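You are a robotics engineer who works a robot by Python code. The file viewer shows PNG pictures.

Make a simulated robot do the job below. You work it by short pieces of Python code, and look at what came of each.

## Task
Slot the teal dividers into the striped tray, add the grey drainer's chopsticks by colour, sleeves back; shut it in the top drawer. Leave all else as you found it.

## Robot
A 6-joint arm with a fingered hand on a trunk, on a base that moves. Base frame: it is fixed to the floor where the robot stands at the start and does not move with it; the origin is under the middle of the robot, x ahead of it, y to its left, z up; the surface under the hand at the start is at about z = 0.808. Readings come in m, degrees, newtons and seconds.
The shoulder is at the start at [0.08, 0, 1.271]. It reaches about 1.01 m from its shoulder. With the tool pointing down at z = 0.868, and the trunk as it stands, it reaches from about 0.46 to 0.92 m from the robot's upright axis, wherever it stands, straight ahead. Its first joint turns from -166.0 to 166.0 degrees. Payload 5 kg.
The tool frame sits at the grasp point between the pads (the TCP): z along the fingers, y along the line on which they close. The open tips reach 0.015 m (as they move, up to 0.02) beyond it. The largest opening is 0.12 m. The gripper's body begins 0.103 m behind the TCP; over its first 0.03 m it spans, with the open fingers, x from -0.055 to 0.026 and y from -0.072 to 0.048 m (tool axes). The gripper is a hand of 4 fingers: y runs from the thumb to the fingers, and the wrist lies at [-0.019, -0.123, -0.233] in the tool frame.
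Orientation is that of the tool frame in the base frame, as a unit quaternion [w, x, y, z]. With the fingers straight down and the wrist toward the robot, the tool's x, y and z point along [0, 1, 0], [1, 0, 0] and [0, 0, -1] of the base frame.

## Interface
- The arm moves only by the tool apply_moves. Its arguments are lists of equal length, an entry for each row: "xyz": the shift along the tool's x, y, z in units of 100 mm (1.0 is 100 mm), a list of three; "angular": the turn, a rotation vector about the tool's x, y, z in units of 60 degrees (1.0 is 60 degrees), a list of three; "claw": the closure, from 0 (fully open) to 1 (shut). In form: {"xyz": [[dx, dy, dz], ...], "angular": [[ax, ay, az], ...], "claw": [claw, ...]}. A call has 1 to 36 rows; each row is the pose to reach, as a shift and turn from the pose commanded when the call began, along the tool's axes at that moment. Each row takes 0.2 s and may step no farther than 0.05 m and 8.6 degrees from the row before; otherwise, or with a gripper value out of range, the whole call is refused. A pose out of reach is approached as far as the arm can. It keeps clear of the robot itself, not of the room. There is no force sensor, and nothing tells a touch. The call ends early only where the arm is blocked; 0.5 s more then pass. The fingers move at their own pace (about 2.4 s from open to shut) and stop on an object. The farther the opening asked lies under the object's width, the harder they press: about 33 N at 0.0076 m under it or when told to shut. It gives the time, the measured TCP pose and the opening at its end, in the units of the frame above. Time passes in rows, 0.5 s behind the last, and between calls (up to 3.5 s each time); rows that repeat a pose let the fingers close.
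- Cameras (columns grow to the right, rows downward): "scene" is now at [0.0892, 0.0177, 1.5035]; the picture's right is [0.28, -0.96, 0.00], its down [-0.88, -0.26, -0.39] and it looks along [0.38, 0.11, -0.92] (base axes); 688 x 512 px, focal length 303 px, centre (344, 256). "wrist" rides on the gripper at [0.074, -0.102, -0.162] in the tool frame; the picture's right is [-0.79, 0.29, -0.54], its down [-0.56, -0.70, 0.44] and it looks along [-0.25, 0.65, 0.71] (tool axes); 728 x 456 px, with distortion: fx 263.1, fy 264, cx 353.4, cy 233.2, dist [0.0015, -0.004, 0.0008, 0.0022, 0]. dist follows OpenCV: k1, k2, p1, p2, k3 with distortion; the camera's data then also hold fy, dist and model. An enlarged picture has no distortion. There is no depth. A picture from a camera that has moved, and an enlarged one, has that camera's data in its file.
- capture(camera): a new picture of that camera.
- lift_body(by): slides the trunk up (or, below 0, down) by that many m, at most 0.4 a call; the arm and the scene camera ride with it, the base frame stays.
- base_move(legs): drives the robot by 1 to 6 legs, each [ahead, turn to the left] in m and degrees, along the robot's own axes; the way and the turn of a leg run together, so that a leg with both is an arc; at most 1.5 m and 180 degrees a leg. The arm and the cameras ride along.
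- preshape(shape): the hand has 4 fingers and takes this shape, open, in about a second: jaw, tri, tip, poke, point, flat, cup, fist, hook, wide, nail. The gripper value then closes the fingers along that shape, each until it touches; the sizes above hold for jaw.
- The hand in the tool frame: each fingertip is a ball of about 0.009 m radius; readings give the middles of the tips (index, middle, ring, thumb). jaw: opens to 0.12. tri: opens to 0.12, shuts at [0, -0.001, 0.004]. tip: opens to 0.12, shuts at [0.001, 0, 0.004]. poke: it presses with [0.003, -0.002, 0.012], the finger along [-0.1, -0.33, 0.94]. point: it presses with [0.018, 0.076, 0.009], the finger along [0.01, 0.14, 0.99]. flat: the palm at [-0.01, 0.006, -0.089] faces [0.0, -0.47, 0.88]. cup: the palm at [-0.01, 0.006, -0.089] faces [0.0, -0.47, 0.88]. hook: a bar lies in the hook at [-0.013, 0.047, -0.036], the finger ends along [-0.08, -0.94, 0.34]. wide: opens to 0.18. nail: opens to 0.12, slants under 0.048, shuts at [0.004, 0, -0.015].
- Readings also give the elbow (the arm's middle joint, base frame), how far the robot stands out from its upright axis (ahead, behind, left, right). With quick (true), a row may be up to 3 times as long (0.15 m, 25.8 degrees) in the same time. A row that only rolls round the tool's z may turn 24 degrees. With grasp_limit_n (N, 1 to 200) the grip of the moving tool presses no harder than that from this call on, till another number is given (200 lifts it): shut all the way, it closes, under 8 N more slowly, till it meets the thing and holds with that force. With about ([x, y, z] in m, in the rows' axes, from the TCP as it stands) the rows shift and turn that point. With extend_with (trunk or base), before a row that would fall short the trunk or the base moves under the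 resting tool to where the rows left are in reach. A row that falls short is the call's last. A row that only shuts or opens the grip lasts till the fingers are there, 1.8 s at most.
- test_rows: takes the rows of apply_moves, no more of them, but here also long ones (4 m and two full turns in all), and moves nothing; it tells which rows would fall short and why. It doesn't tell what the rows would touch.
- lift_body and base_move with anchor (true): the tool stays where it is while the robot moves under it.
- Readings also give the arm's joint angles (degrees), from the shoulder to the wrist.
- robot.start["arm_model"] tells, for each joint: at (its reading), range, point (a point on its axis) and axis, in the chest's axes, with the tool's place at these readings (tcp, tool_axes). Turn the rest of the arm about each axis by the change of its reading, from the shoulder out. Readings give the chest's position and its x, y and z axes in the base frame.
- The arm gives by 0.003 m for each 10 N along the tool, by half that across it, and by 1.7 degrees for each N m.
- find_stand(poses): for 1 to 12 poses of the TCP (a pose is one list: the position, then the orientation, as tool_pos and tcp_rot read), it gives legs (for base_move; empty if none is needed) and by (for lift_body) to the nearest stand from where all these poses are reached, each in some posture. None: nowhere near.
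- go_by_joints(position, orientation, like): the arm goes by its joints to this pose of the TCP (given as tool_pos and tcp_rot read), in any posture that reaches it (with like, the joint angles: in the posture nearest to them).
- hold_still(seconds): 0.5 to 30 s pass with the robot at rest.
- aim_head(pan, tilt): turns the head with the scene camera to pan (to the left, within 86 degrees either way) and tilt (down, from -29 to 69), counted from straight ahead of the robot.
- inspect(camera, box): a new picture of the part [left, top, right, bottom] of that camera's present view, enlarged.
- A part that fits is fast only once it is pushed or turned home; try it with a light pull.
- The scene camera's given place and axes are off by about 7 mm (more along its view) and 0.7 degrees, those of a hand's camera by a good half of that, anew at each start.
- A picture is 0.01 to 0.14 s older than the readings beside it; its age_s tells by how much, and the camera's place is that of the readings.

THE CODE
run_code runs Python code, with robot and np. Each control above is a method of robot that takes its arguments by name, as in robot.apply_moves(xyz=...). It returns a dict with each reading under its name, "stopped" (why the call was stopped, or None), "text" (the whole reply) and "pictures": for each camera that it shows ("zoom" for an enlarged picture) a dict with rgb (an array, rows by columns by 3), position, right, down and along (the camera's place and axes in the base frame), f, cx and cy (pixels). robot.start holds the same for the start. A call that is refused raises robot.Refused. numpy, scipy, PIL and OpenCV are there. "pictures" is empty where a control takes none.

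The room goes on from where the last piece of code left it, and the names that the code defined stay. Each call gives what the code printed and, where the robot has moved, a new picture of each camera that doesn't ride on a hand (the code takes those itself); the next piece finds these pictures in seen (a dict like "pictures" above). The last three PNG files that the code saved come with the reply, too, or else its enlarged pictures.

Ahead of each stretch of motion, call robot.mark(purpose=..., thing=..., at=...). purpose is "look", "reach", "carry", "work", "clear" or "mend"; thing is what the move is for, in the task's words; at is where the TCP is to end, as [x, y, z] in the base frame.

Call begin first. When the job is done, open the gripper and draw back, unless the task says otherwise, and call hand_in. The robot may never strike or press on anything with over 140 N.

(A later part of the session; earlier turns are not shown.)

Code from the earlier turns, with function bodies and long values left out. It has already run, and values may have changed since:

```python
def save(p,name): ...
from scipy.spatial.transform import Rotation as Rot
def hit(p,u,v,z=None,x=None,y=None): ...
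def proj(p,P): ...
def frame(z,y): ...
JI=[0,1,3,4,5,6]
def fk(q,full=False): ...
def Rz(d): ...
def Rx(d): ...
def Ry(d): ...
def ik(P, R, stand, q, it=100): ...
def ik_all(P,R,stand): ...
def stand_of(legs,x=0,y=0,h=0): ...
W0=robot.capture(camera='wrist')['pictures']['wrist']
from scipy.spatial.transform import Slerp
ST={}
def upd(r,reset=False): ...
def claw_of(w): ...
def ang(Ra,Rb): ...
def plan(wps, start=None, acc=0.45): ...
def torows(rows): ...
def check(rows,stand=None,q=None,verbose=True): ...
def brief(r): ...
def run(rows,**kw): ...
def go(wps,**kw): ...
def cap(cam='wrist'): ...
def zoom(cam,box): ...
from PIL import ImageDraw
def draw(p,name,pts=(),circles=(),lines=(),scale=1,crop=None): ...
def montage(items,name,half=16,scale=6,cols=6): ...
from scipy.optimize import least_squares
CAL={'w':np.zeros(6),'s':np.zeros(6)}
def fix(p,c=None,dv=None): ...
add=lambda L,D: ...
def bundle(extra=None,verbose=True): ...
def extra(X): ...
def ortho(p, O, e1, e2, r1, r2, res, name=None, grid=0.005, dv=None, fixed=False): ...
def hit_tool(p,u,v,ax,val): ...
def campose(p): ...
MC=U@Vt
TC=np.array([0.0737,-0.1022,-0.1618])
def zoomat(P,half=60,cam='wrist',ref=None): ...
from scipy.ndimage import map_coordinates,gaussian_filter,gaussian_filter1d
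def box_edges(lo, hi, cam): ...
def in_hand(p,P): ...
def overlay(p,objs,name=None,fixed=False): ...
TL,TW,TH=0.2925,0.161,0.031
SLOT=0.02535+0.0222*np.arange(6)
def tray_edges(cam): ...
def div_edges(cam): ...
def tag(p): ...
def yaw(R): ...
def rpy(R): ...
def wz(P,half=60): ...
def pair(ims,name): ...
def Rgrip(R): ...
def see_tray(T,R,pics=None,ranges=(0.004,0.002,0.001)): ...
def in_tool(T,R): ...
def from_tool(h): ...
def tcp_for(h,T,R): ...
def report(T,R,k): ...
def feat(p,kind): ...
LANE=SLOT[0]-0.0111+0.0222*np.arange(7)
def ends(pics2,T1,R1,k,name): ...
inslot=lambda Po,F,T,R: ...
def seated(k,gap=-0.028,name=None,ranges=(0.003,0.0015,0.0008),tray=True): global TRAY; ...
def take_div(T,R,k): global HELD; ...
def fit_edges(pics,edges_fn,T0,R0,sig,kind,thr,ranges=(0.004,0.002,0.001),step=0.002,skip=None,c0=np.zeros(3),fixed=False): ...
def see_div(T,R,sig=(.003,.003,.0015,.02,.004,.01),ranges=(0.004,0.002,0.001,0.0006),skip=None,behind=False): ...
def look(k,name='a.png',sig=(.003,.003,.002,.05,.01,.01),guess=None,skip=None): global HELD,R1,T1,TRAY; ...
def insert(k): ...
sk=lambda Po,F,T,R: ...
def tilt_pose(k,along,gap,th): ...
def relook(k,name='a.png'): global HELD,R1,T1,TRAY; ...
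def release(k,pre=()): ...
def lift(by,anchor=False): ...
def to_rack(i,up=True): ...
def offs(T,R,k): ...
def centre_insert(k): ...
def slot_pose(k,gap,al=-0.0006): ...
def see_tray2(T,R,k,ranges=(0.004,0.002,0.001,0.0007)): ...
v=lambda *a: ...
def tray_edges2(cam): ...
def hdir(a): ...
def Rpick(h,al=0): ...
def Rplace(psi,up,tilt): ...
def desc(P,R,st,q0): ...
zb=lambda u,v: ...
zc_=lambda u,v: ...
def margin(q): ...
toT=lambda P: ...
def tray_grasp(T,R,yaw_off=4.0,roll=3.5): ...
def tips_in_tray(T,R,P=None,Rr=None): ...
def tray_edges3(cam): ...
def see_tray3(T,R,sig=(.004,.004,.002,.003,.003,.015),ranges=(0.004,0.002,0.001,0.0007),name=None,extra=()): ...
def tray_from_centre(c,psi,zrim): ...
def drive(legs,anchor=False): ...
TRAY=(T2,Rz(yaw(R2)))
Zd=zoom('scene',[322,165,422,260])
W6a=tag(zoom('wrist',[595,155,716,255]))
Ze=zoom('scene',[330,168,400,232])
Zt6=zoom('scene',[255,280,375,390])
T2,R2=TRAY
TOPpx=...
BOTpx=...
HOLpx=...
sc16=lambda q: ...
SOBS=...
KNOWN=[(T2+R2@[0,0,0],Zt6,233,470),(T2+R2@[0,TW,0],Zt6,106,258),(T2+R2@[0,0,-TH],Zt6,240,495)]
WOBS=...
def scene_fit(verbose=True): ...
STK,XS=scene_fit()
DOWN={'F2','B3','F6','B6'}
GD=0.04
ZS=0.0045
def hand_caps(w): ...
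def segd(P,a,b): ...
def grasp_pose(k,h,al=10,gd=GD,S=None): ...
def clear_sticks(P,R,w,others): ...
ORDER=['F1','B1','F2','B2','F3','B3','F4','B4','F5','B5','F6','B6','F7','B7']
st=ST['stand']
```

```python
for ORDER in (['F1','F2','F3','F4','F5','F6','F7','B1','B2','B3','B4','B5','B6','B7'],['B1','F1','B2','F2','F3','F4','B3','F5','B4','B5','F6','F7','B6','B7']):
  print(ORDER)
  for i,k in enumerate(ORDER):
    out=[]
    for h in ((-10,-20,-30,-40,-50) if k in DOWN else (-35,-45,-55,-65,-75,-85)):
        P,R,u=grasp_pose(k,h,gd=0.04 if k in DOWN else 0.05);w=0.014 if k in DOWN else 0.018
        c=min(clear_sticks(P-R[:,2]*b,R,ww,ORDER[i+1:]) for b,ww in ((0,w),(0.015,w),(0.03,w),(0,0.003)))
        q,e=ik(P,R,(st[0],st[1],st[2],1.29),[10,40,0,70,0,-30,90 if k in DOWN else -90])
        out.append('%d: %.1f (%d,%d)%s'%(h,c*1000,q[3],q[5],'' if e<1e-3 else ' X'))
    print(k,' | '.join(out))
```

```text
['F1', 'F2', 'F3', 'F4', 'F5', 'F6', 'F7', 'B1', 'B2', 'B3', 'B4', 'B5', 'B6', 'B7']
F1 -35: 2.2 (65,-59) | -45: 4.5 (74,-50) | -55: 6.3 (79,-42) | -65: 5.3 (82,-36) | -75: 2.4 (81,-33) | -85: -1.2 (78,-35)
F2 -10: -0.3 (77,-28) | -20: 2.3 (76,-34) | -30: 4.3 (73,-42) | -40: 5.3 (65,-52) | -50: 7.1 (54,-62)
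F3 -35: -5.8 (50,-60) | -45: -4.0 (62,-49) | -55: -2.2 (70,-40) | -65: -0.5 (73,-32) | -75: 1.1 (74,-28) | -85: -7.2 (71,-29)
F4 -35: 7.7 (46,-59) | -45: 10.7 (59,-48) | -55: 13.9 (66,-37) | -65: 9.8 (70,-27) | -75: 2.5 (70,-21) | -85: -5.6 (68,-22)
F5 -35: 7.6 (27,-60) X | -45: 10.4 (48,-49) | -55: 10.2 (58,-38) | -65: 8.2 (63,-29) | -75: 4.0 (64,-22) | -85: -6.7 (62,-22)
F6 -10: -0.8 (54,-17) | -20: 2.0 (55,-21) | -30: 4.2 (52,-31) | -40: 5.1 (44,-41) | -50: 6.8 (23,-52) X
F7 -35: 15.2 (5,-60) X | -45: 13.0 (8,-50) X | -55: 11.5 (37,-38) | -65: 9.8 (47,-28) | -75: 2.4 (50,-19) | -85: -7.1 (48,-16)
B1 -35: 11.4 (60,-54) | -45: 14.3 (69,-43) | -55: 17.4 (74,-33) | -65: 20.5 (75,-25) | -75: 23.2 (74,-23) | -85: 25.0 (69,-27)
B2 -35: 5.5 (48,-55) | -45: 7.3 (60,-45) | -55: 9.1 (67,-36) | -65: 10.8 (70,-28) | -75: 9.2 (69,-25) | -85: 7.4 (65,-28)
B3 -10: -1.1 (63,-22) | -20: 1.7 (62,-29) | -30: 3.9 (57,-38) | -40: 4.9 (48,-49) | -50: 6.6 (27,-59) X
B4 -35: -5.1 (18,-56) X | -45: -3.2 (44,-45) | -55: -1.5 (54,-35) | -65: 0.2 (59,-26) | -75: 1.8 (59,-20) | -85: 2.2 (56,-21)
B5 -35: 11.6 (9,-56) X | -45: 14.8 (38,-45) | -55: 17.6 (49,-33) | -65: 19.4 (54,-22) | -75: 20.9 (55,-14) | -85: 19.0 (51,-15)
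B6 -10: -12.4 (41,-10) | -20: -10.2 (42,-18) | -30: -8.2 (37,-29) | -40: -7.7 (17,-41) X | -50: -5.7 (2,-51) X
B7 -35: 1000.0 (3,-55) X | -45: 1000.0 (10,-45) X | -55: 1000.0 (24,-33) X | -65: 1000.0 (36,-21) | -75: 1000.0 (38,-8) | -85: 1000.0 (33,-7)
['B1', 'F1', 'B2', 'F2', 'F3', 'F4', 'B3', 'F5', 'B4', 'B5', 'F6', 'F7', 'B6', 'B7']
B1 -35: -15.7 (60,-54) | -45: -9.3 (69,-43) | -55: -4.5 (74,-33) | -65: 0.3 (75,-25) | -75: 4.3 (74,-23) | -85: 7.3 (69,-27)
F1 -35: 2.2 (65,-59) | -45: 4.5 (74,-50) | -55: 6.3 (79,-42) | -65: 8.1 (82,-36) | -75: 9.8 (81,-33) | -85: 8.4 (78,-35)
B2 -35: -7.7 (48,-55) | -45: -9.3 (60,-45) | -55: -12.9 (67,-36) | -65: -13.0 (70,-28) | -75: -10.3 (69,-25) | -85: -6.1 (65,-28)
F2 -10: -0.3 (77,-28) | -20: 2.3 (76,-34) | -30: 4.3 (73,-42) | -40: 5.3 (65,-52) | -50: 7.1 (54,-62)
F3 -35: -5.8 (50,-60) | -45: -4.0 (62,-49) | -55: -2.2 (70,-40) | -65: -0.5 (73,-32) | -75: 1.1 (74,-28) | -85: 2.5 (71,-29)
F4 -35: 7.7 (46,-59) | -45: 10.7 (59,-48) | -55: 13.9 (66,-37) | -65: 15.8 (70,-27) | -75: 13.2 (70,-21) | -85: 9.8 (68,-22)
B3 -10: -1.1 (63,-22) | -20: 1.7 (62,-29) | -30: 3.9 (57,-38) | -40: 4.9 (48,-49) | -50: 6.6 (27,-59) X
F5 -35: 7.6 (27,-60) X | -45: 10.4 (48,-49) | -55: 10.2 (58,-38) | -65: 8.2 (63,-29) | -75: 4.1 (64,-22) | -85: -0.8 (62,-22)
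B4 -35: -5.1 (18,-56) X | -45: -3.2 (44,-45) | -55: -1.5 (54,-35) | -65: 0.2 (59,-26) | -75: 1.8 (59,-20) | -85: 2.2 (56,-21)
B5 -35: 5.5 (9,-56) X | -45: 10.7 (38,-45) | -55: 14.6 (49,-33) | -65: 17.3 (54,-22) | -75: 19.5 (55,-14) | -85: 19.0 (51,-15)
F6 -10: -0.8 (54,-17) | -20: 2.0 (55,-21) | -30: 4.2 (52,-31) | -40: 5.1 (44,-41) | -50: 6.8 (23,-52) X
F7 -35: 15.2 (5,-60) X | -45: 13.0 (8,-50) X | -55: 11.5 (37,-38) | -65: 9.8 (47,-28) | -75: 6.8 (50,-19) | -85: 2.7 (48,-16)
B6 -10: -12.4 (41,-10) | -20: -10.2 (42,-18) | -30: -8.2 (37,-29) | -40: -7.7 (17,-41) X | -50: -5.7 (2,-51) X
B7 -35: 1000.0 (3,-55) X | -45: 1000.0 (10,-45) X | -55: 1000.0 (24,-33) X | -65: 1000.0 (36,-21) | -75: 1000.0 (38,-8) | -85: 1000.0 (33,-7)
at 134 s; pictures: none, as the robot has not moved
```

```python
ORDER=['F1','F2','F3','F4','F5','F6','F7','B1','B2','B3','B4','B5','B6','B7']
HEAD=dict(F1=-57,F2=-33,F3=-73,F4=-58,F5=-55,F6=-33,F7=-62,B1=-65,B2=-65,B3=-33,B4=-78,B5=-65,B6=-30,B7=-65)
COL=dict(F1='yellow',B1='yellow',B2='orange',F3='pink',B4='purple',F4='red',B5='black',F5='green',B7='purple',F7='orange')
LANEOF=dict(red=6,orange=5,yellow=4,green=3,purple=2,pink=1,black=0)
LEFT=list(ORDER)
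def boxd(P,lo,hi):
    d=np.maximum(np.maximum(np.array(lo)-P,P-np.array(hi)),0);return np.linalg.norm(d,axis=1)
OBST=dict(drainer=([0.764,-0.83,0.8],[0.862,-0.626,0.919]),cup=([0.425,-0.72,0.8],[0.59,-0.585,0.942]),cupsticks=([0.36,-0.77,0.9],[0.50,-0.57,1.02]),basket=([0.683,-0.275,0.8],[0.97,-0.15,0.858]),counter=([0.395,-1.2,0.7],[1.1,1.0,0.808]),wall=([0.95,-1.5,0.8],[1.2,-0.3,1.6]))
def clearance(rows,others,held=None,skip_tail=0,skip_head=0):
    Q,e=check(rows,verbose=False);out={}
    def put(n,v): out[n]=min(out.get(n,9),float(v))
    for i,(p,R,c) in enumerate(rows):
        H,r=hand_caps(max(0.003,0.12*(1-c)));H=p+H@R.T
        pts=fk(Q[i+1],True)[2]@Rz(ST['stand'][2]).T+[ST['stand'][0],ST['stand'][1],ST['stand'][3]]
        H=np.r_[H,np.linspace(pts[1],pts[2],15),np.linspace(pts[2],pts[4],15)];r=np.r_[r,np.full(30,0.055)]
        sets=[('hand',H,r)]
        if held is not None and i>=skip_head:
            S=p+np.linspace(held[0],held[1],50)@R.T;sets.append(('stick',S,np.full(50,0.004)))
        for nm,H,r in sets:
            for o,(lo,hi) in OBST.items(): put(nm+'-'+o,(boxd(H,lo,hi)-r).min())
            if i<len(rows)-skip_tail or nm=='hand': put(nm+'-tray',(boxd((H-TRAY[0])@TRAY[1],[0,0,-TH],[TL,TW,0.0072])-r).min())
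            for o in others: put(nm+'-sticks',(segd(H,STK[o]['top'],STK[o]['bot'])-r-0.004).min())
    print('rows',len(rows),'ikerr %.4f'%e,'maxstep',np.abs(np.diff(Q,axis=0)).max(0)[JI].round(0),'q4min %d q6 %d..%d'%(Q[:,3].min(),Q[:,5].min(),Q[:,5].max()),{k:round(v*1000) for k,v in out.items() if v<0.03})
    return out,e
def wopen(k): return 0.015 if k in DOWN else 0.019
def gdepth(k): return 0.04 if k in DOWN else 0.045
def approach_rows(k,start=None):
    P,R,u=grasp_pose(k,HEAD[k],gd=gdepth(k));pre=P-R[:,2]*0.04
    c,Rc,cl=start or (ST['cp'],ST['cR'],ST['claw']);sl=Slerp([0,1],Rot.from_matrix([Rc,R]))
    back=pre-R[:,2]*0.03+[0,0,0.004]
    mid=c+(back-c)*0.5;mid[2]=max(mid[2],c[2]+0.75*(back[2]-c[2]))
    w=claw_of(wopen(k))
    return plan([(c+[0,0,0.025],sl(0.03).as_matrix(),cl+(w-cl)*0.15,0.6),(mid,sl(0.5).as_matrix(),cl+(w-cl)*0.7,1),(back,sl(0.95).as_matrix(),w,1),(pre,R,w,0.6)],start=(c,Rc,cl))
k='F1';rows=approach_rows(k);out,e=clearance(rows,LEFT)
assert e<0.002 and min(out.values())>0.004
robot.mark(purpose='reach',thing='yellow chopstick',at=list(grasp_pose(k,HEAD[k],gd=gdepth(k))[0]))
r=run(rows);print(r['fingertips'])
W7=tag(cap())
draw(fix(W7),'a.png',lines=[(STK[o]['top'],STK[o]['bot']) for o in LEFT],pts=[XS[n] for n in XS if n[0]=='d'],scale=1.6)
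```

```text
rows 13 ikerr 0.0000 maxstep [ 1.  2.  7.  6.  8. 11.] q4min 88 q6 -101..-41 {'hand-sticks': 29}
t 137.1 pos [0.7687, -0.6177, 1.0363] err mm [ 0.4  0.2 -4. ] rot err [0.3  0.14 0.22] w 0.0198 q [16.1, 28.3, 0.0, 88.1, 39.1, -41.7, -116.3] stopped None
[[0.0107, 0.0184, 0.005], [-0.0115, 0.0183, 0.0045], [-0.0322, -0.0083, -0.0661], [0.0002, -0.0192, 0.0031]]
at 137 s; pictures: scene, a.png
```

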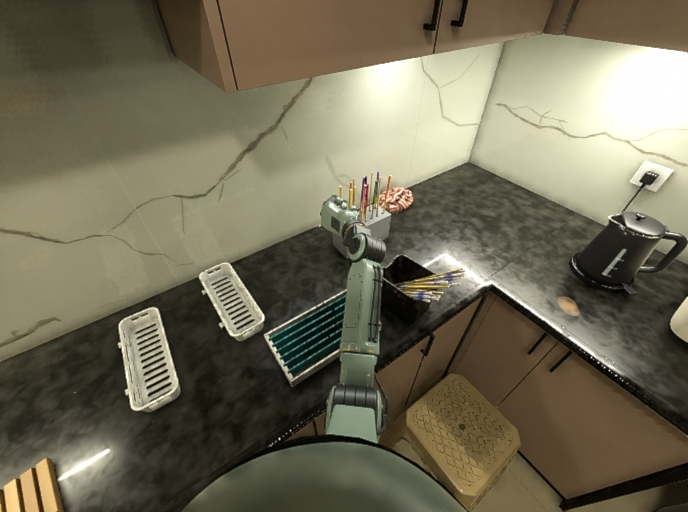

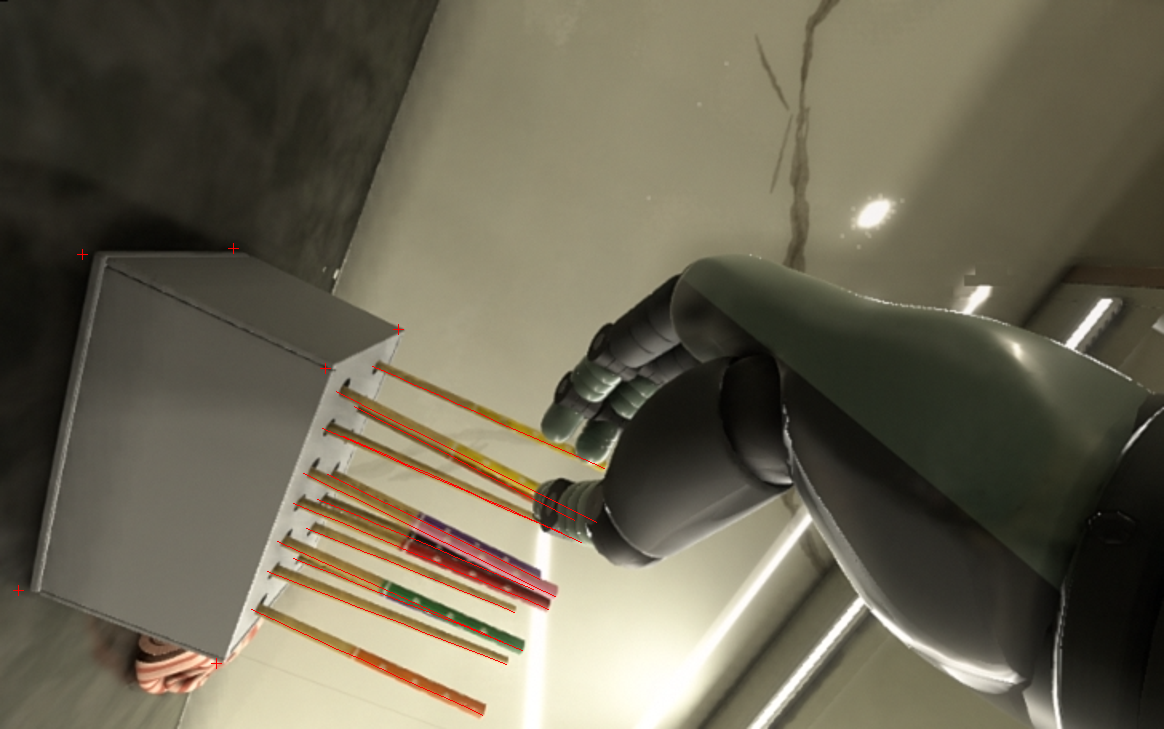

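```python
W7a=tag(zoom('wrist',[10,145,270,425]));W7b=tag(zoom('wrist',[190,290,370,456]))
draw(W7a,'a.png',scale=1.8);draw(W7b,'b.png',scale=1.8)
print(W7a['rgb'].shape,W7b['rgb'].shape,W7['rep'][0]-ST['cp'])
```

```text
(453, 728, 3) (453, 728, 3) [ 0.0021  0.0002 -0.0045]
at 137 s; pictures: a.png, b.png
```

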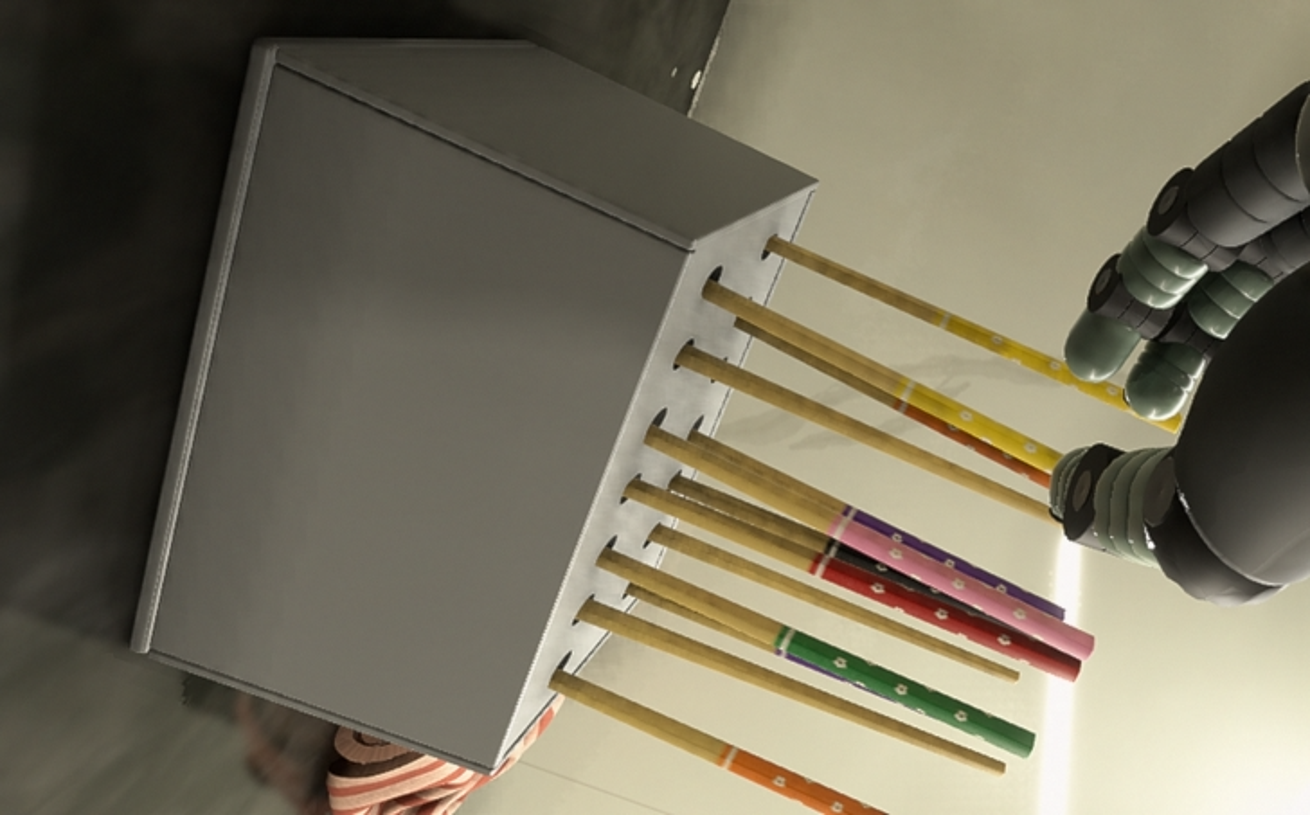

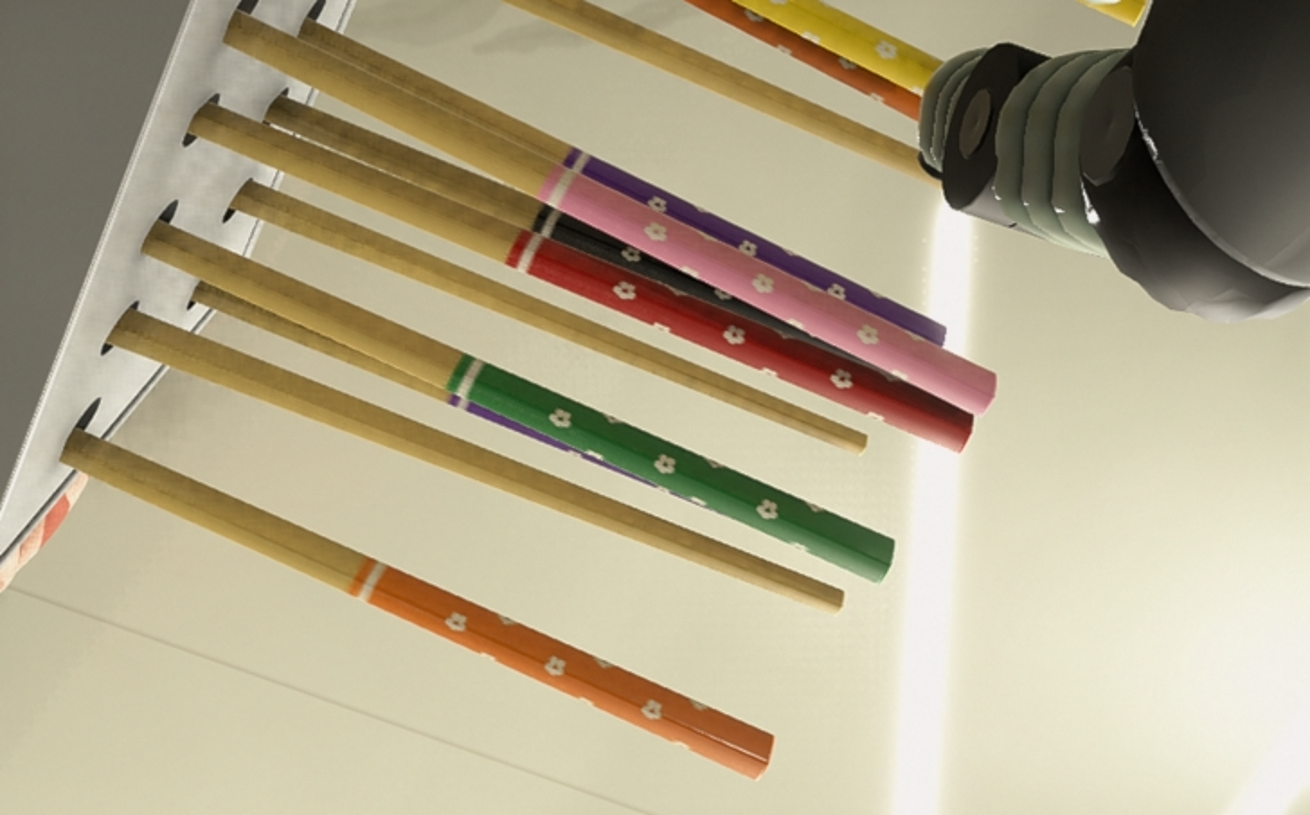

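```python
s18=lambda q:((q[0]+.5)/1.8-.5,(q[1]+.5)/1.8-.5)
WOBS=WOBS[:6]+[(n,W7a,*s18(q)) for n,q in dict(d_bNR=(252,39),d_bNL=(528,40),d_tNL=(819,180),d_tNR=(694,246),d_tFR=(493,774),d_bFR=(131,652)).items()]+[('t'+n,W7b,*s18(q)) for n,q in dict(F3=(990,394),F4=(967,432),F5=(886,561),F6=(841,603),B6=(864,445),F7=(765,757),B4=(942,340)).items()]
def scene_fit2():
    names=sorted({o[0] for o in SOBS});X0=[XS[n] for n in names]
    def un(x): return x[:6],x[6:9],x[9:11],x[11:17],x[17:20],dict(zip(names,x[20:].reshape(-1,3)))
    def res(x):
        cs,(zt,zh,zb),tl,d6,dk,Xs=un(x);R=list(cs[:3]/0.007)+list(cs[3:]/0.012)+list(tl/0.005)+list(d6[:3]/0.003)+list(d6[3:]/0.003)+list((dk-d6[:3])/0.001);C={}
        def F(p,**k):
            if id(p) not in C: C[id(p)]=fix(p,**k)
            return C[id(p)]
        for n,p,u,v_ in SOBS: R+=list((proj(F(p,c=cs),Xs[n])[0]-[u,v_])/1.2)
        for P,p,u,v_ in KNOWN: R+=list((proj(F(p,c=cs),P+dk)[0]-[u,v_])/2.0)
        for n,p,u,v_ in WOBS: R+=list((proj(F(p,dv=d6 if p is W6a else None),Xs[n])[0]-[u,v_])/1.5)
        for n in names:
            R.append((Xs[n][2]-tl@(Xs[n][:2]-[0.81,-0.72])-(zt if n[0]=='t' else (zb if n[2]=='b' else zh)))/0.0005)
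        for a in ('NR','FR','NL'): d=Xs['d_t'+a]-Xs['d_b'+a];R+=list((d[:2]+tl*d[2])/0.0007)
        return np.array(R)
    s=least_squares(res,np.r_[CAL['s'],1.077,0.918,0.808,np.zeros(11),np.ravel(X0)],x_scale=1e-3)
    cs,(zt,zh,zb),tl,d6,dk,Xs=un(s.x);CAL['s']=cs.copy()
    print('cost',s.cost,'cs',cs[:3]*1000,np.degrees(cs[3:]),zt,zh,zb,np.degrees(tl),d6[:3]*1000,dk*1000)
    S={}
    for k in TOPpx:
        zz=zh+tl@(Xs['t'+k][:2]-[0.81,-0.72])
        S[k]=dict(top=Xs['t'+k],bot=hit(fix(Ze),*sc16(BOTpx[k]),z=zz),hole=hit(fix(Ze),*sc16(HOLpx[k]),z=zz))
        d=S[k]['top']-S[k]['bot'];print(k,S[k]['top'],S[k]['bot'],'lean',np.degrees(d[:2]/d[2]).round(1),'moved',((S[k]['top']-STK[k]['top'])*1000).round(1))
    return S,Xs,(zt,zh,zb)
STK,XS,ZL=scene_fit2()
draw(fix(W7a),'a.png',lines=[(STK[o]['top'],STK[o]['bot']) for o in LEFT],pts=[XS[n] for n in XS if n[0]=='d'],scale=1.6)
```

```text
cost 12.752280889880243 cs [ -1.7457   7.3453 -10.0552] [ 0.7939 -0.1675 -0.0421] 1.0773777176219033 0.9223114358364737 0.8135485112406006 [-0.0422 -0.1034] [ 1.9413 -0.2919 -0.068 ] [ 2.3538  0.168  -0.237 ]
B1 [ 0.8289 -0.6401  1.0769] [ 0.8365 -0.6474  0.9222] lean [-2.8  2.7] moved [ 2.9 -0.1  0.2]
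F1 [ 0.7938 -0.6555  1.0773] [ 0.795  -0.6488  0.9222] lean [-0.4 -2.5] moved [2.5 0.2 0.3]
B2 [ 0.827  -0.6824  1.0773] [ 0.8336 -0.6764  0.9222] lean [-2.5 -2.2] moved [ 2.9 -0.3  0.3]
F2 [ 0.7973 -0.674   1.0773] [ 0.7953 -0.6727  0.9222] lean [ 0.7 -0.5] moved [2.6 0.  0.3]
B3 [ 0.836  -0.7014  1.0773] [ 0.8344 -0.6999  0.9223] lean [ 0.6 -0.6] moved [ 3.1 -0.5  0.3]
F3 [ 0.7863 -0.7071  1.0774] [ 0.7918 -0.7014  0.9223] lean [-2.  -2.1] moved [2.6 0.  0.4]
B4 [ 0.8242 -0.7336  1.0775] [ 0.8311 -0.729   0.9223] lean [-2.5 -1.7] moved [ 3.1 -0.3  0.4]
F4 [ 0.7851 -0.7163  1.0774] [ 0.7933 -0.7241  0.9223] lean [-3.   2.9] moved [ 2.7 -0.3  0.3]
B5 [ 0.8242 -0.7437  1.0774] [ 0.8316 -0.7508  0.9223] lean [-2.7  2.6] moved [ 3.1 -0.6  0.4]
F5 [ 0.7844 -0.7526  1.0775] [ 0.7908 -0.7516  0.9224] lean [-2.4 -0.4] moved [ 2.5 -0.4  0.5]
B6 [ 0.8327 -0.7774  1.0776] [ 0.8318 -0.7772  0.9224] lean [ 0.3 -0.1] moved [ 3.  -0.7  0.6]
F6 [ 0.7927 -0.7774  1.0776] [ 0.7913 -0.7766  0.9224] lean [ 0.5 -0.3] moved [ 2.4 -0.4  0.7]
B7 [ 0.8223 -0.7953  1.0775] [ 0.8294 -0.8034  0.9224] lean [-2.6  3. ] moved [ 3.2 -0.9  0.5]
F7 [ 0.7813 -0.8107  1.0775] [ 0.7879 -0.8055  0.9225] lean [-2.4 -1.9] moved [ 2.7 -0.9  0.5]
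at 137 s; pictures: a.png
```

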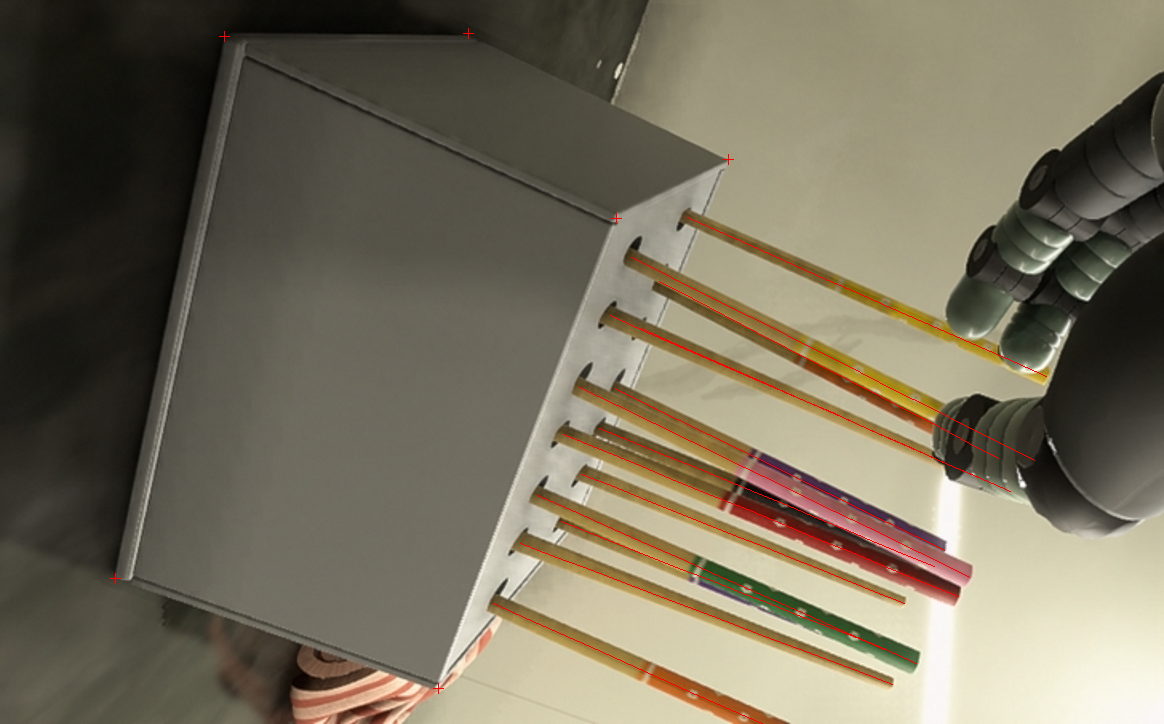

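```python
def grip(k,force=12):
    P,R,u=grasp_pose(k,HEAD[k],gd=gdepth(k))
    robot.mark(purpose='reach',thing=COL.get(k,'tip-up')+' chopstick',at=list(P))
    rows=plan([(P-R[:,2]*0.02,R,None,0.35),(P,R,None,0.2)])+[(P,R,1.0)]
    r=run(rows,grasp_limit_n=force);print(r['fingertips']);return u
u=grip('F1')
Wg=wz(ST['cp']+ST['cR']@[0.04,0,0.01],90)
draw(fix(Wg),'a.png',lines=[(STK[o]['top'],STK[o]['bot']) for o in LEFT[:2]],circles=[(ST['cp']+ST['cR']@t,0.009) for t in Wg['tips'][[0,1,3]]],scale=1.5)
Zg=zoom('scene',[320,168,400,232]);Zg['cam']='s';save(Zg,'b.png')
```

```text
t 139.8 pos [0.7944, -0.649, 1.0299] err mm [ 2.6  0.9 -3.4] rot err [0.15 0.07 0.19] w 0.0034 q [16.6, 34.1, 0.0, 77.6, 42.5, -39.2, -120.6] stopped None
[[0.0113, 0.0093, 0.0042], [-0.012, 0.011, 0.0046], [-0.0331, -0.0079, -0.0705], [-0.0004, -0.0102, 0.003]]
at 140 s; pictures: scene, a.png, b.png
```

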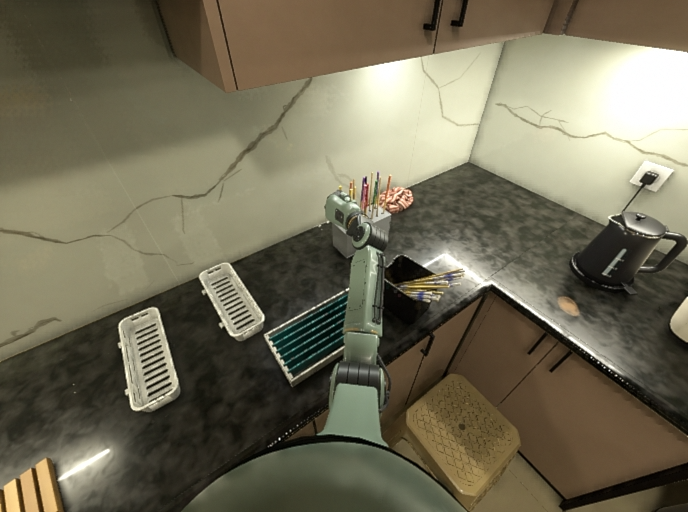

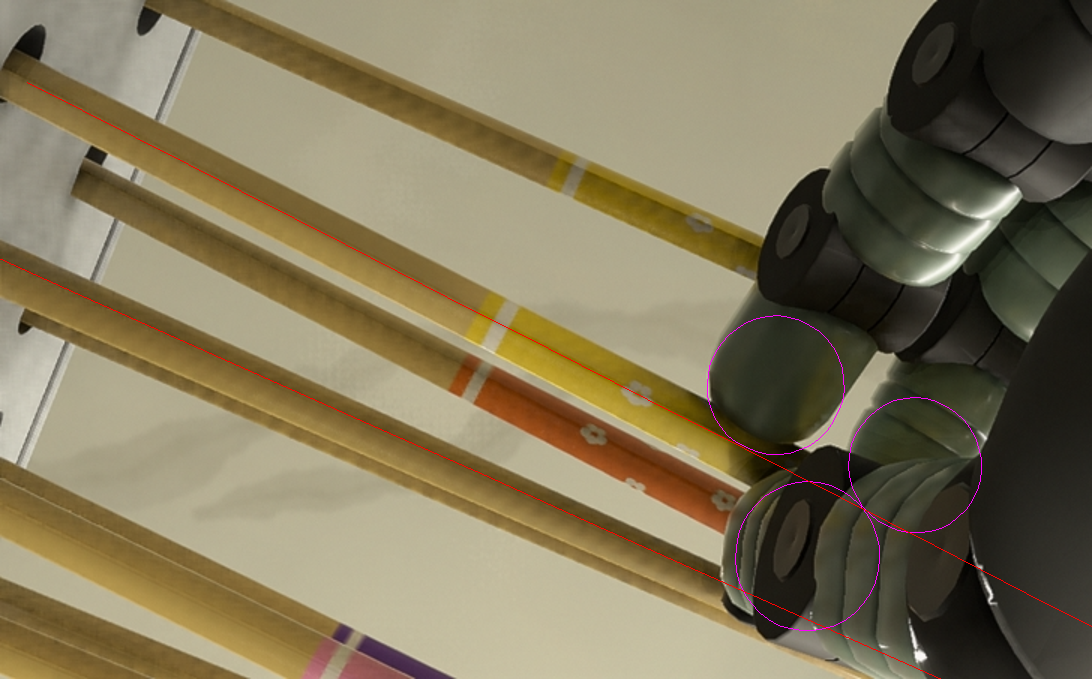

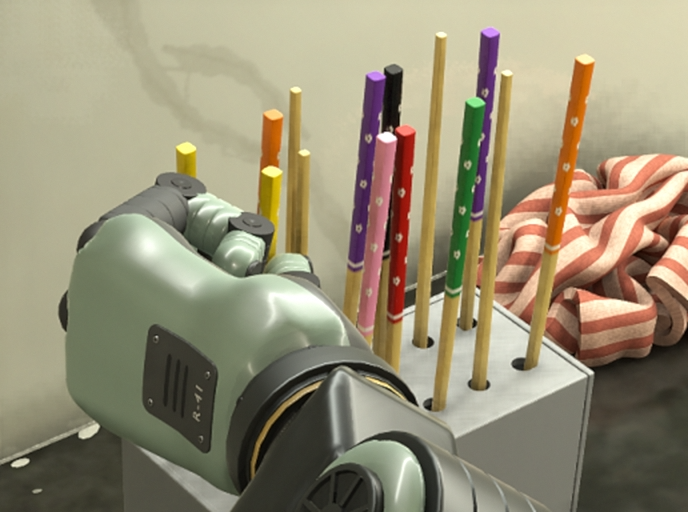

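```python
SL=0.26
def held_nominal(k,u):
    d=ST['cR'].T@u;g=np.array([0,0,ZS]);return [g-d*gdepth(k),g+d*(SL-gdepth(k))]
def place_pose(held,lane,up,endz=0.007,lat=0.0,tcp_h=0.0228):
    T,R=TRAY;a,b=held;d=(b-a)/np.linalg.norm(b-a);L=np.linalg.norm(b-a);sg=-1 if up else 1
    yv=np.array([0,1.,0]);yv-=d*(yv@d);yv/=np.linalg.norm(yv);Bh=np.stack([d,yv,np.cross(d,yv)],1)
    def pose(th):
        dw=np.array([sg*np.cos(th),0,-np.sin(th)]);yw=np.array([0,1.,0]);Rl=np.stack([dw,yw,np.cross(dw,yw)],1)@Bh.T
        e=np.array([TL/2+sg*(L/2-0.0008),LANE[lane]+lat,-0.028+endz]);return e-Rl@b,Rl
    from scipy.optimize import brentq
    th=brentq(lambda t:pose(t)[0][2]-tcp_h,0.02,0.5);p,Rl=pose(th)
    return T+R@p,R@Rl
def carry_rows(k,u,held,lane,hov=0.038,lift_=0.118):
    c,Rc=ST['cp'].copy(),ST['cR'].copy();P,Rp=place_pose(held,lane,k not in DOWN);H=P+[0,0,hov]
    sl=Slerp([0,1],Rot.from_matrix([Rc,Rp]));S=lambda t:sl(t).as_matrix()
    a=c-u*0.06;b=c-u*lift_;out=b+hdir(HEAD[k])*-0.03+[0,0,0.014]
    dlt=H-out
    if k in DOWN: mids=[(out+dlt*[0.35,0.4,0]+[0,0,0.0],S(0.22)),(out+dlt*[0.75,0.8,0.35],S(0.62))]
    else: mids=[(out+dlt*[0.3,0.3,0.1],S(0.35)),(out+dlt*[0.75,0.75,0.55],S(0.85))]
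    return plan([(a,Rc,None,0.6),(b,Rc,None,0.7),(out,S(0.02),None,1)]+[(m,R_,None,1) for m,R_ in mids]+[(H+[0,0,0.025],S(0.99),None,1),(H,Rp,None,0.6)]),P
k='F1';HS=held_nominal(k,u);LEFT.remove(k)
rows,P=carry_rows(k,u,HS,LANEOF[COL[k]]);out,e=clearance(rows,LEFT,HS,skip_head=5)
print(np.array([r_[0] for r_ in rows[:8]]))
```

```text
rows 18 ikerr 0.0000 maxstep [ 1.  5.  8.  6.  8. 11.] q4min 77 q6 -104..-39 {'hand-sticks': 5, 'stick-tray': 6}
[[ 0.7916 -0.6506  1.0483]
 [ 0.7914 -0.6518  1.076 ]
 [ 0.7912 -0.6531  1.1052]
 [ 0.7911 -0.6546  1.1377]
 [ 0.7811 -0.6392  1.1628]
 [ 0.7561 -0.6111  1.1619]
 [ 0.7413 -0.5988  1.1546]
 [ 0.7282 -0.5887  1.1458]]
at 140 s; pictures: none, as the robot has not moved
```

```python
rows,P=carry_rows(k,u,HS,LANEOF[COL[k]],lift_=0.132);out,e=clearance(rows,LEFT,HS,skip_head=5)
robot.mark(purpose='carry',thing='yellow chopstick',at=list(P))
r=run(rows);print(r['fingertips'])
Wh=tag(cap())
def heldw(h): return [ST['cp']+ST['cR']@x for x in h]
draw(fix(Wh),'a.png',lines=[heldw(HS),(TRAY[0],TRAY[0]+TRAY[1]@[0,TW,0]),(TRAY[0],TRAY[0]+TRAY[1]@[TL,0,0])],scale=1.6)
Zh=zoom('scene',[255,270,395,390]);Zh['cam']='s';draw(fix(Zh),'b.png',pts=heldw(HS),scale=1.3)
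```

```text
rows 19 ikerr 0.0000 maxstep [ 1.  5.  9.  5.  8. 10.] q4min 77 q6 -104..-39 {'hand-sticks': 5, 'stick-tray': 6}
t 143.9 pos [0.5861, -0.4625, 0.8958] err mm [ 0.   1.8 -4.3] rot err [0.61 0.05 0.11] w 0.0034 q [20.7, 21.6, 0.0, 105.6, 26.1, -98.8, -35.4] stopped None
[[0.0113, 0.0093, 0.0042], [-0.0108, 0.0099, 0.0046], [-0.0334, -0.0048, -0.0782], [-0.0001, -0.009, 0.0028]]
at 144 s; pictures: scene, a.png, b.png
```

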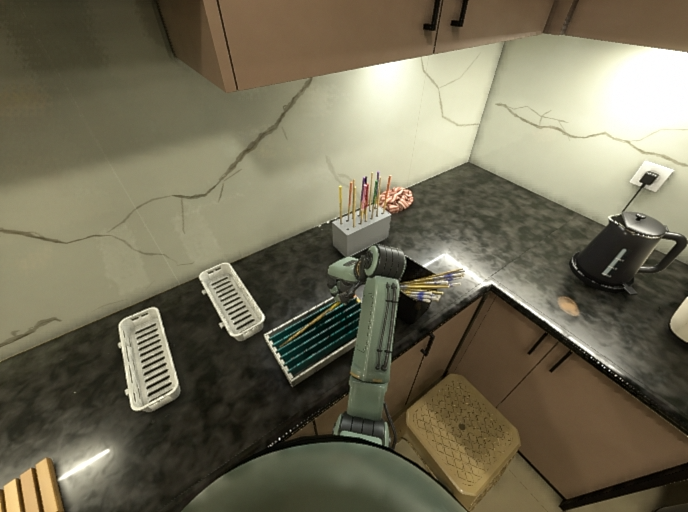

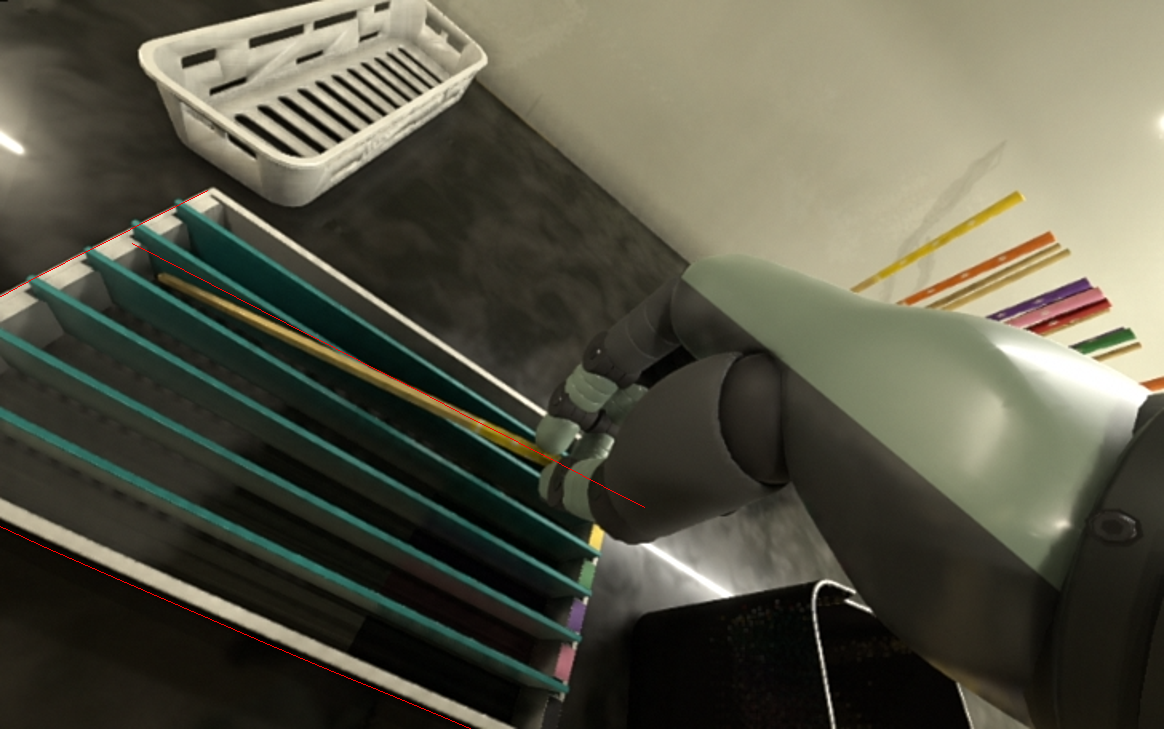

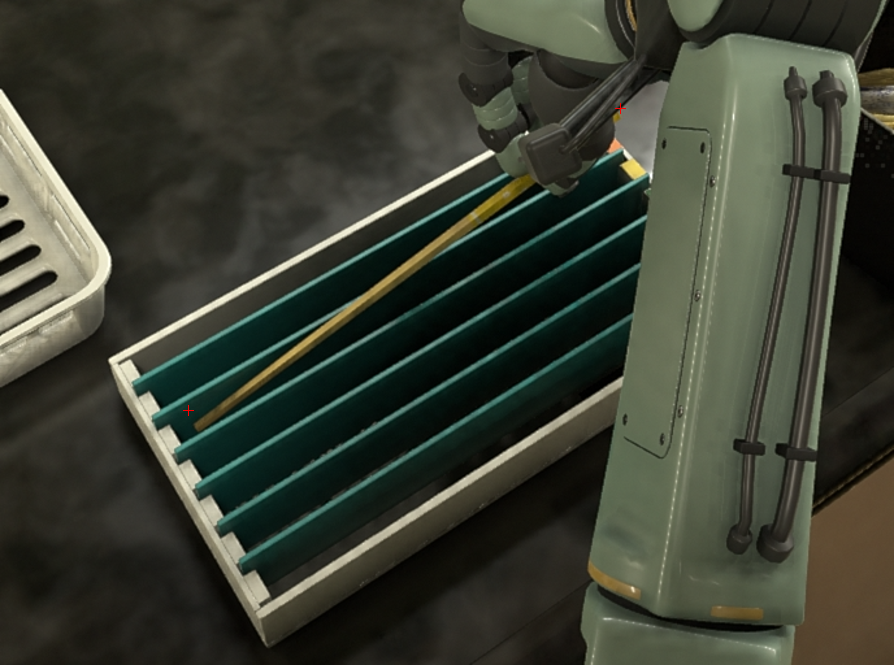

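```python
def feat(p,kind):
    key='_'+kind
    if key not in p:
        a=p['rgb'].astype(np.float32)
        f={'teal':lambda:(a[...,1]+a[...,2])/2-a[...,0],'bright':lambda:a.mean(2),'sat':lambda:-a.min(2),'wood':lambda:(a[...,0]-a[...,2])/(a.sum(2)+40)*300}[kind]()
        p[key]=gaussian_filter(f,0.7)
    return p[key]
def tray_edges4(cam):
    E=tray_edges3(cam)
    for j in range(6):
        s=1 if cam[1]<SLOT[j] else -1
        E.append((v(0.012,SLOT[j]+s*0.0019,0.0072),v(TL-0.012,SLOT[j]+s*0.0019,0.0072),v(0,-s,0)))
    return E
def wbox(P,margin=12):
    ref=dict(W0);M=ST['cR']@MC;ref.update(position=ST['cp']+ST['cR']@TC,right=M[:,0],down=M[:,1],along=M[:,2])
    uv=proj(fix(ref),P);lo=np.maximum(uv.min(0)-margin,0);hi=np.minimum(uv.max(0)+margin,[728,456])
    return tag(zoom('wrist',[lo[0],lo[1],hi[0],hi[1]]))
def sbox(P,margin=8):
    uv=proj(fix(SREF),P);lo=uv.min(0)-margin;hi=uv.max(0)+margin;p=zoom('scene',[lo[0],lo[1],hi[0],hi[1]]);p['cam']='s';return p
SREF=cap('scene');SREF['cam']='s'
def see_tray4(T,R,pics):
    c=T+R@[TL/2,TW/2,0];R=Rz(yaw(R));T=c-R@[TL/2,TW/2,0]
    T2,R2,info=fit_edges(pics,tray_edges4,T,R,(.005,.005,.005,.005,.005,.01),'bright',3,c0=np.array([TL/2,TW/2,0]),ranges=(0.006,0.003,0.0015,0.0008),step=0.004)
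    print('tray',T2,rpy(R2).round(2),'n',info['n'],'inl %.2f med %.3f'%(info['inl'],info['med']),'d',info['x'].round(1));return T2,R2
def stick_points(F,p,a,b,rg,wid,s0,s1,step=0.004,thr=25):
    # centre-line points of the bare wood between s0 and s1 (m from a)
    f=feat(p,'wood');d=(b-a)/np.linalg.norm(b-a);out=[];H,Wd=f.shape
    for s in np.arange(s0,s1,step):
        P=a+d*s
        if p.get('cam')!='s' and in_hand(F,P[None])[0]: continue
        uv,uv2=proj(F,[P,P+d*1e-3]);t=(uv2-uv)/np.linalg.norm(uv2-uv);n=np.array([-t[1],t[0]]);px=F['f']/((P-F['position'])@F['along'])
        if not(3<uv[0]<Wd-3 and 3<uv[1]<H-3): continue
        o=np.arange(-(rg+0.008)*px,(rg+0.008)*px,0.5);pr=map_coordinates(f,[uv[1]+o*n[1],uv[0]+o*n[0]],order=1,mode='nearest')
        m=np.abs(o)<rg*px;j=np.argmax(np.where(m,gaussian_filter1d(pr,wid*px/2),-1e9));pk=pr[j]
        if pk<thr: continue
        lv=max(pk*0.55,thr*0.8);l=j;r_=j
        while l>0 and pr[l]>lv: l-=1
        while r_<len(pr)-1 and pr[r_]>lv: r_+=1
        w=(o[r_]-o[l])/px
        if 0.002<w<0.012 and l>0 and r_<len(pr)-1: out.append((s,uv+n*(o[l]+o[r_])/2,w))
    return out
def fit_line2(pts):
    U=np.array([q[1] for q in pts]);best=None;rng=np.random.default_rng(1)
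    for _ in range(200):
        i,j=rng.choice(len(U),2,replace=False);t=U[j]-U[i];t/=np.linalg.norm(t);r=np.abs((U-U[i])@[-t[1],t[0]]);sc=(r<1.5).sum()
        if best is None or sc>best[0]: best=(sc,r<2.0)
    U=U[best[1]];c=U.mean(0);t=np.linalg.svd(U-c)[2][0]
    return c,t,U
def tip_px(p,c,t,U,toward,thr=25):
    f=feat(p,'wood');t=t*np.sign((toward-c)@t);s=((U-c)@t).max();ss=np.arange(s-10,s+120,0.25)
    pr=map_coordinates(f,[c[1]+ss*t[1],c[0]+ss*t[0]],order=1,mode='nearest');lv=max(np.median(pr[:40])*0.5,thr*0.7)
    j=40+np.argmax(pr[40:]<lv);return c+ss[j]*t
Tt,Rt_=TRAY;corn=np.array([Tt+Rt_@e for e in ([0,0,0],[0,TW,0],[TL,0,0],[TL,TW,0],[0,0,-TH])])
Wa=wbox([Tt+Rt_@e for e in ([0,0.05,0],[0,TW,0],[0.15,0.05,0],[0.15,TW,0])]);Wb=wbox([Tt+Rt_@e for e in ([TL,0,0],[TL,0.11,0],[0.2,0.0,0],[0.2,0.08,0])])
Sa=sbox(corn)
Tw,Rw=see_tray4(Tt,Rt_,[Wa,Wb]);Ts,Rs=see_tray4(Tt,Rt_,[Sa])
pair([overlay(Wa,[(Tw,Rw,tray_edges4,(255,0,0))]),overlay(Sa,[(Ts,Rs,tray_edges4,(255,0,0))])],'a.png')
```

```text
tray [ 0.4963 -0.2315  0.8404] [  0.23  -0.55 -92.96] n 520 inl 0.92 med 0.102 d [ 0.4  1.6  2.8  0.2 -0.6 -0.2]
tray [ 0.4955 -0.2298  0.8401] [ -0.27  -0.02 -92.72] n 587 inl 0.93 med 0.144 d [-1.5  1.3  0.5 -0.3 -0.   0.1]
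at 144 s; pictures: a.png
```

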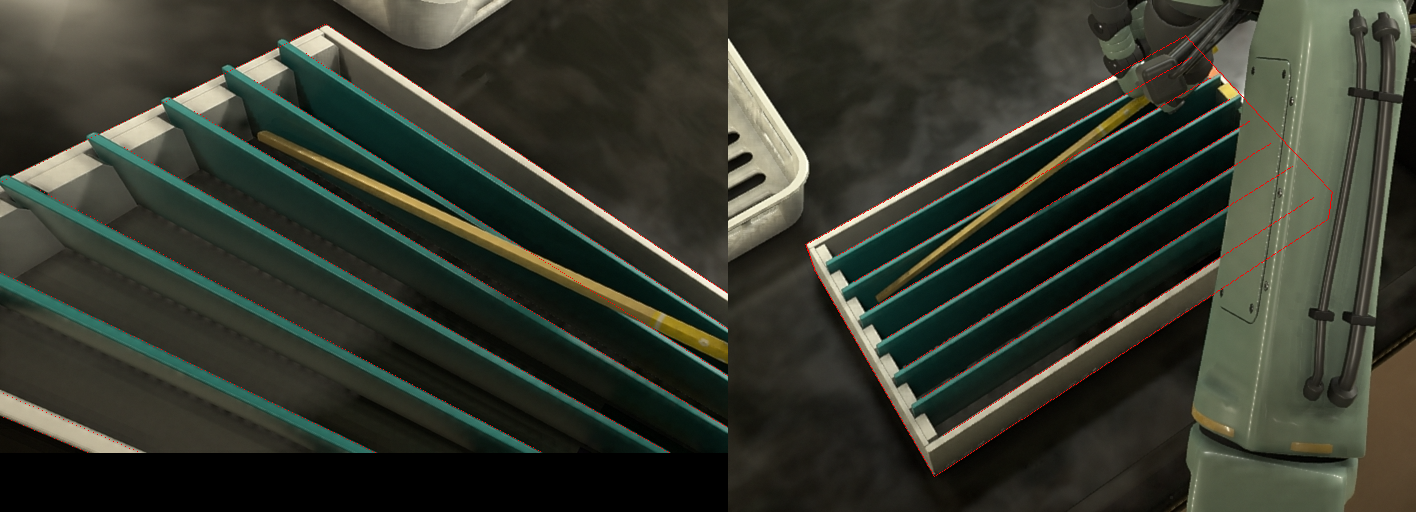

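```python
def moved_cam(F,Ts,Rs,Tw,Rw):
    M=Rw@Rs.T;q=dict(F);q.update(position=Tw+M@(F['position']-Ts),right=M@F['right'],down=M@F['down'],along=M@F['along']);return q
def in_tray(P): return (TRAY[1].T@(np.array(P)-TRAY[0]))*1000
def fit_stick(k,held,views,rg=0.016,verbose=True,tips=None):
    a,b=heldw(held);up=k not in DOWN;data=[]
    s0,s1=(0.108,SL-0.012) if up else (0.004,SL-0.108)
    for i,(F,p) in enumerate(views):
        pts=stick_points(F,p,a,b,rg,0.005,s0,s1,step=0.003)
        if len(pts)<8: print('few points',i,len(pts));continue
        c,t,U=fit_line2(pts);tp=None
        if up or p.get('cam')!='s':
            tp=tip_px(p,c,t,U,proj(F,b if up else a)[0])
            if not(2<tp[0]<p['rgb'].shape[1]-2 and 2<tp[1]<p['rgb'].shape[0]-2): tp=None
        if tips and i in tips: tp=tips[i]
        data.append((F,p,c,t,U,tp))
    g0=ST['cp']+ST['cR']@[0,0,ZS];d0=(b-a)/np.linalg.norm(b-a);Rc=ST['cR'];e2=np.cross(d0,Rc[:,1]);gd0=(g0-a)@d0
    def geo(x):
        g=g0+Rc[:,1]*x[0]+e2*x[1];d=d0+Rc[:,1]*x[2]+e2*x[3];d/=np.linalg.norm(d);A=g-d*(gd0+x[4]);return A,A+d*SL
    def res(x):
        A,B=geo(x);R=[x[0]/0.0008,x[1]/0.002,x[2]/0.025,x[3]/0.06,x[4]/0.0025]
        for F,p,c,t,U,tp in data:
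            ua,ub=proj(F,[A,B]);tt=(ub-ua)/np.linalg.norm(ub-ua);px=F['f']/(((A+B)/2-F['position'])@F['along']);sg=px*(0.0008 if p.get('cam')=='s' else 0.0004)
            s=(U-c)@t
            for q in (c+t*s.min(),c+t*s.max()): R.append((q-ua)@[-tt[1],tt[0]]/sg)
            if tp is not None: R.append((tp-(ub if up else ua))@tt/sg/1.3)
        return np.array(R)
    s=least_squares(res,np.zeros(5),x_scale=1e-3);A,B=geo(s.x);sd=np.sqrt(np.diag(np.linalg.inv(s.jac.T@s.jac)))
    if verbose: print('stick: dy %.1f dz %.1f yaw %.1f pitch %.1f slide %.1f'%(s.x[0]*1e3,s.x[1]*1e3,np.degrees(s.x[2]),np.degrees(s.x[3]),s.x[4]*1e3),'sd end mm',(sd[2:4]*215).round(1),'cost %.1f'%s.cost,'n',[len(d[4]) for d in data],'| grip end',in_tray(A).round(1),'free end',in_tray(B).round(1))
    ims=[]
    for F,p,c,t,U,tp in data:
        im=draw(F,None,lines=[(A,B)],pts=[A,B]);d=ImageDraw.Draw(im)
        if tp is not None: d.ellipse([tp[0]-3,tp[1]-3,tp[0]+3,tp[1]+3],outline=(0,0,255))
        ims.append(im)
    return [Rc.T@(A-ST['cp']),Rc.T@(B-ST['cp'])],ims,s
TRAY=(Tw,Rw)
Fs=moved_cam(fix(Sa),Ts,Rs,Tw,Rw)
H2,ims,s=fit_stick('F1',HS,[(fix(Wa),Wa),(Fs,Sa)]);pair(ims,'a.png');print(s.fun.round(1),LANE*1000,in_tray(ST['cp']))
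```

```text
stick: dy 0.2 dz 0.1 yaw 1.0 pitch 5.9 slide -1.2 sd end mm [1.  1.7] cost 2.1 n [46, 47] | grip end [270.6 101.6  64.5] free end [ 20.4 105.2  -6.4]
[ 0.3  0.   0.7  1.7 -0.5  0.3 -0.1 -0.1 -0.2  0.2  0.5] [ 14.25  36.45  58.65  80.85 103.05 125.25 147.45] [228.4272 101.9393  57.0817]
at 144 s; pictures: a.png
```

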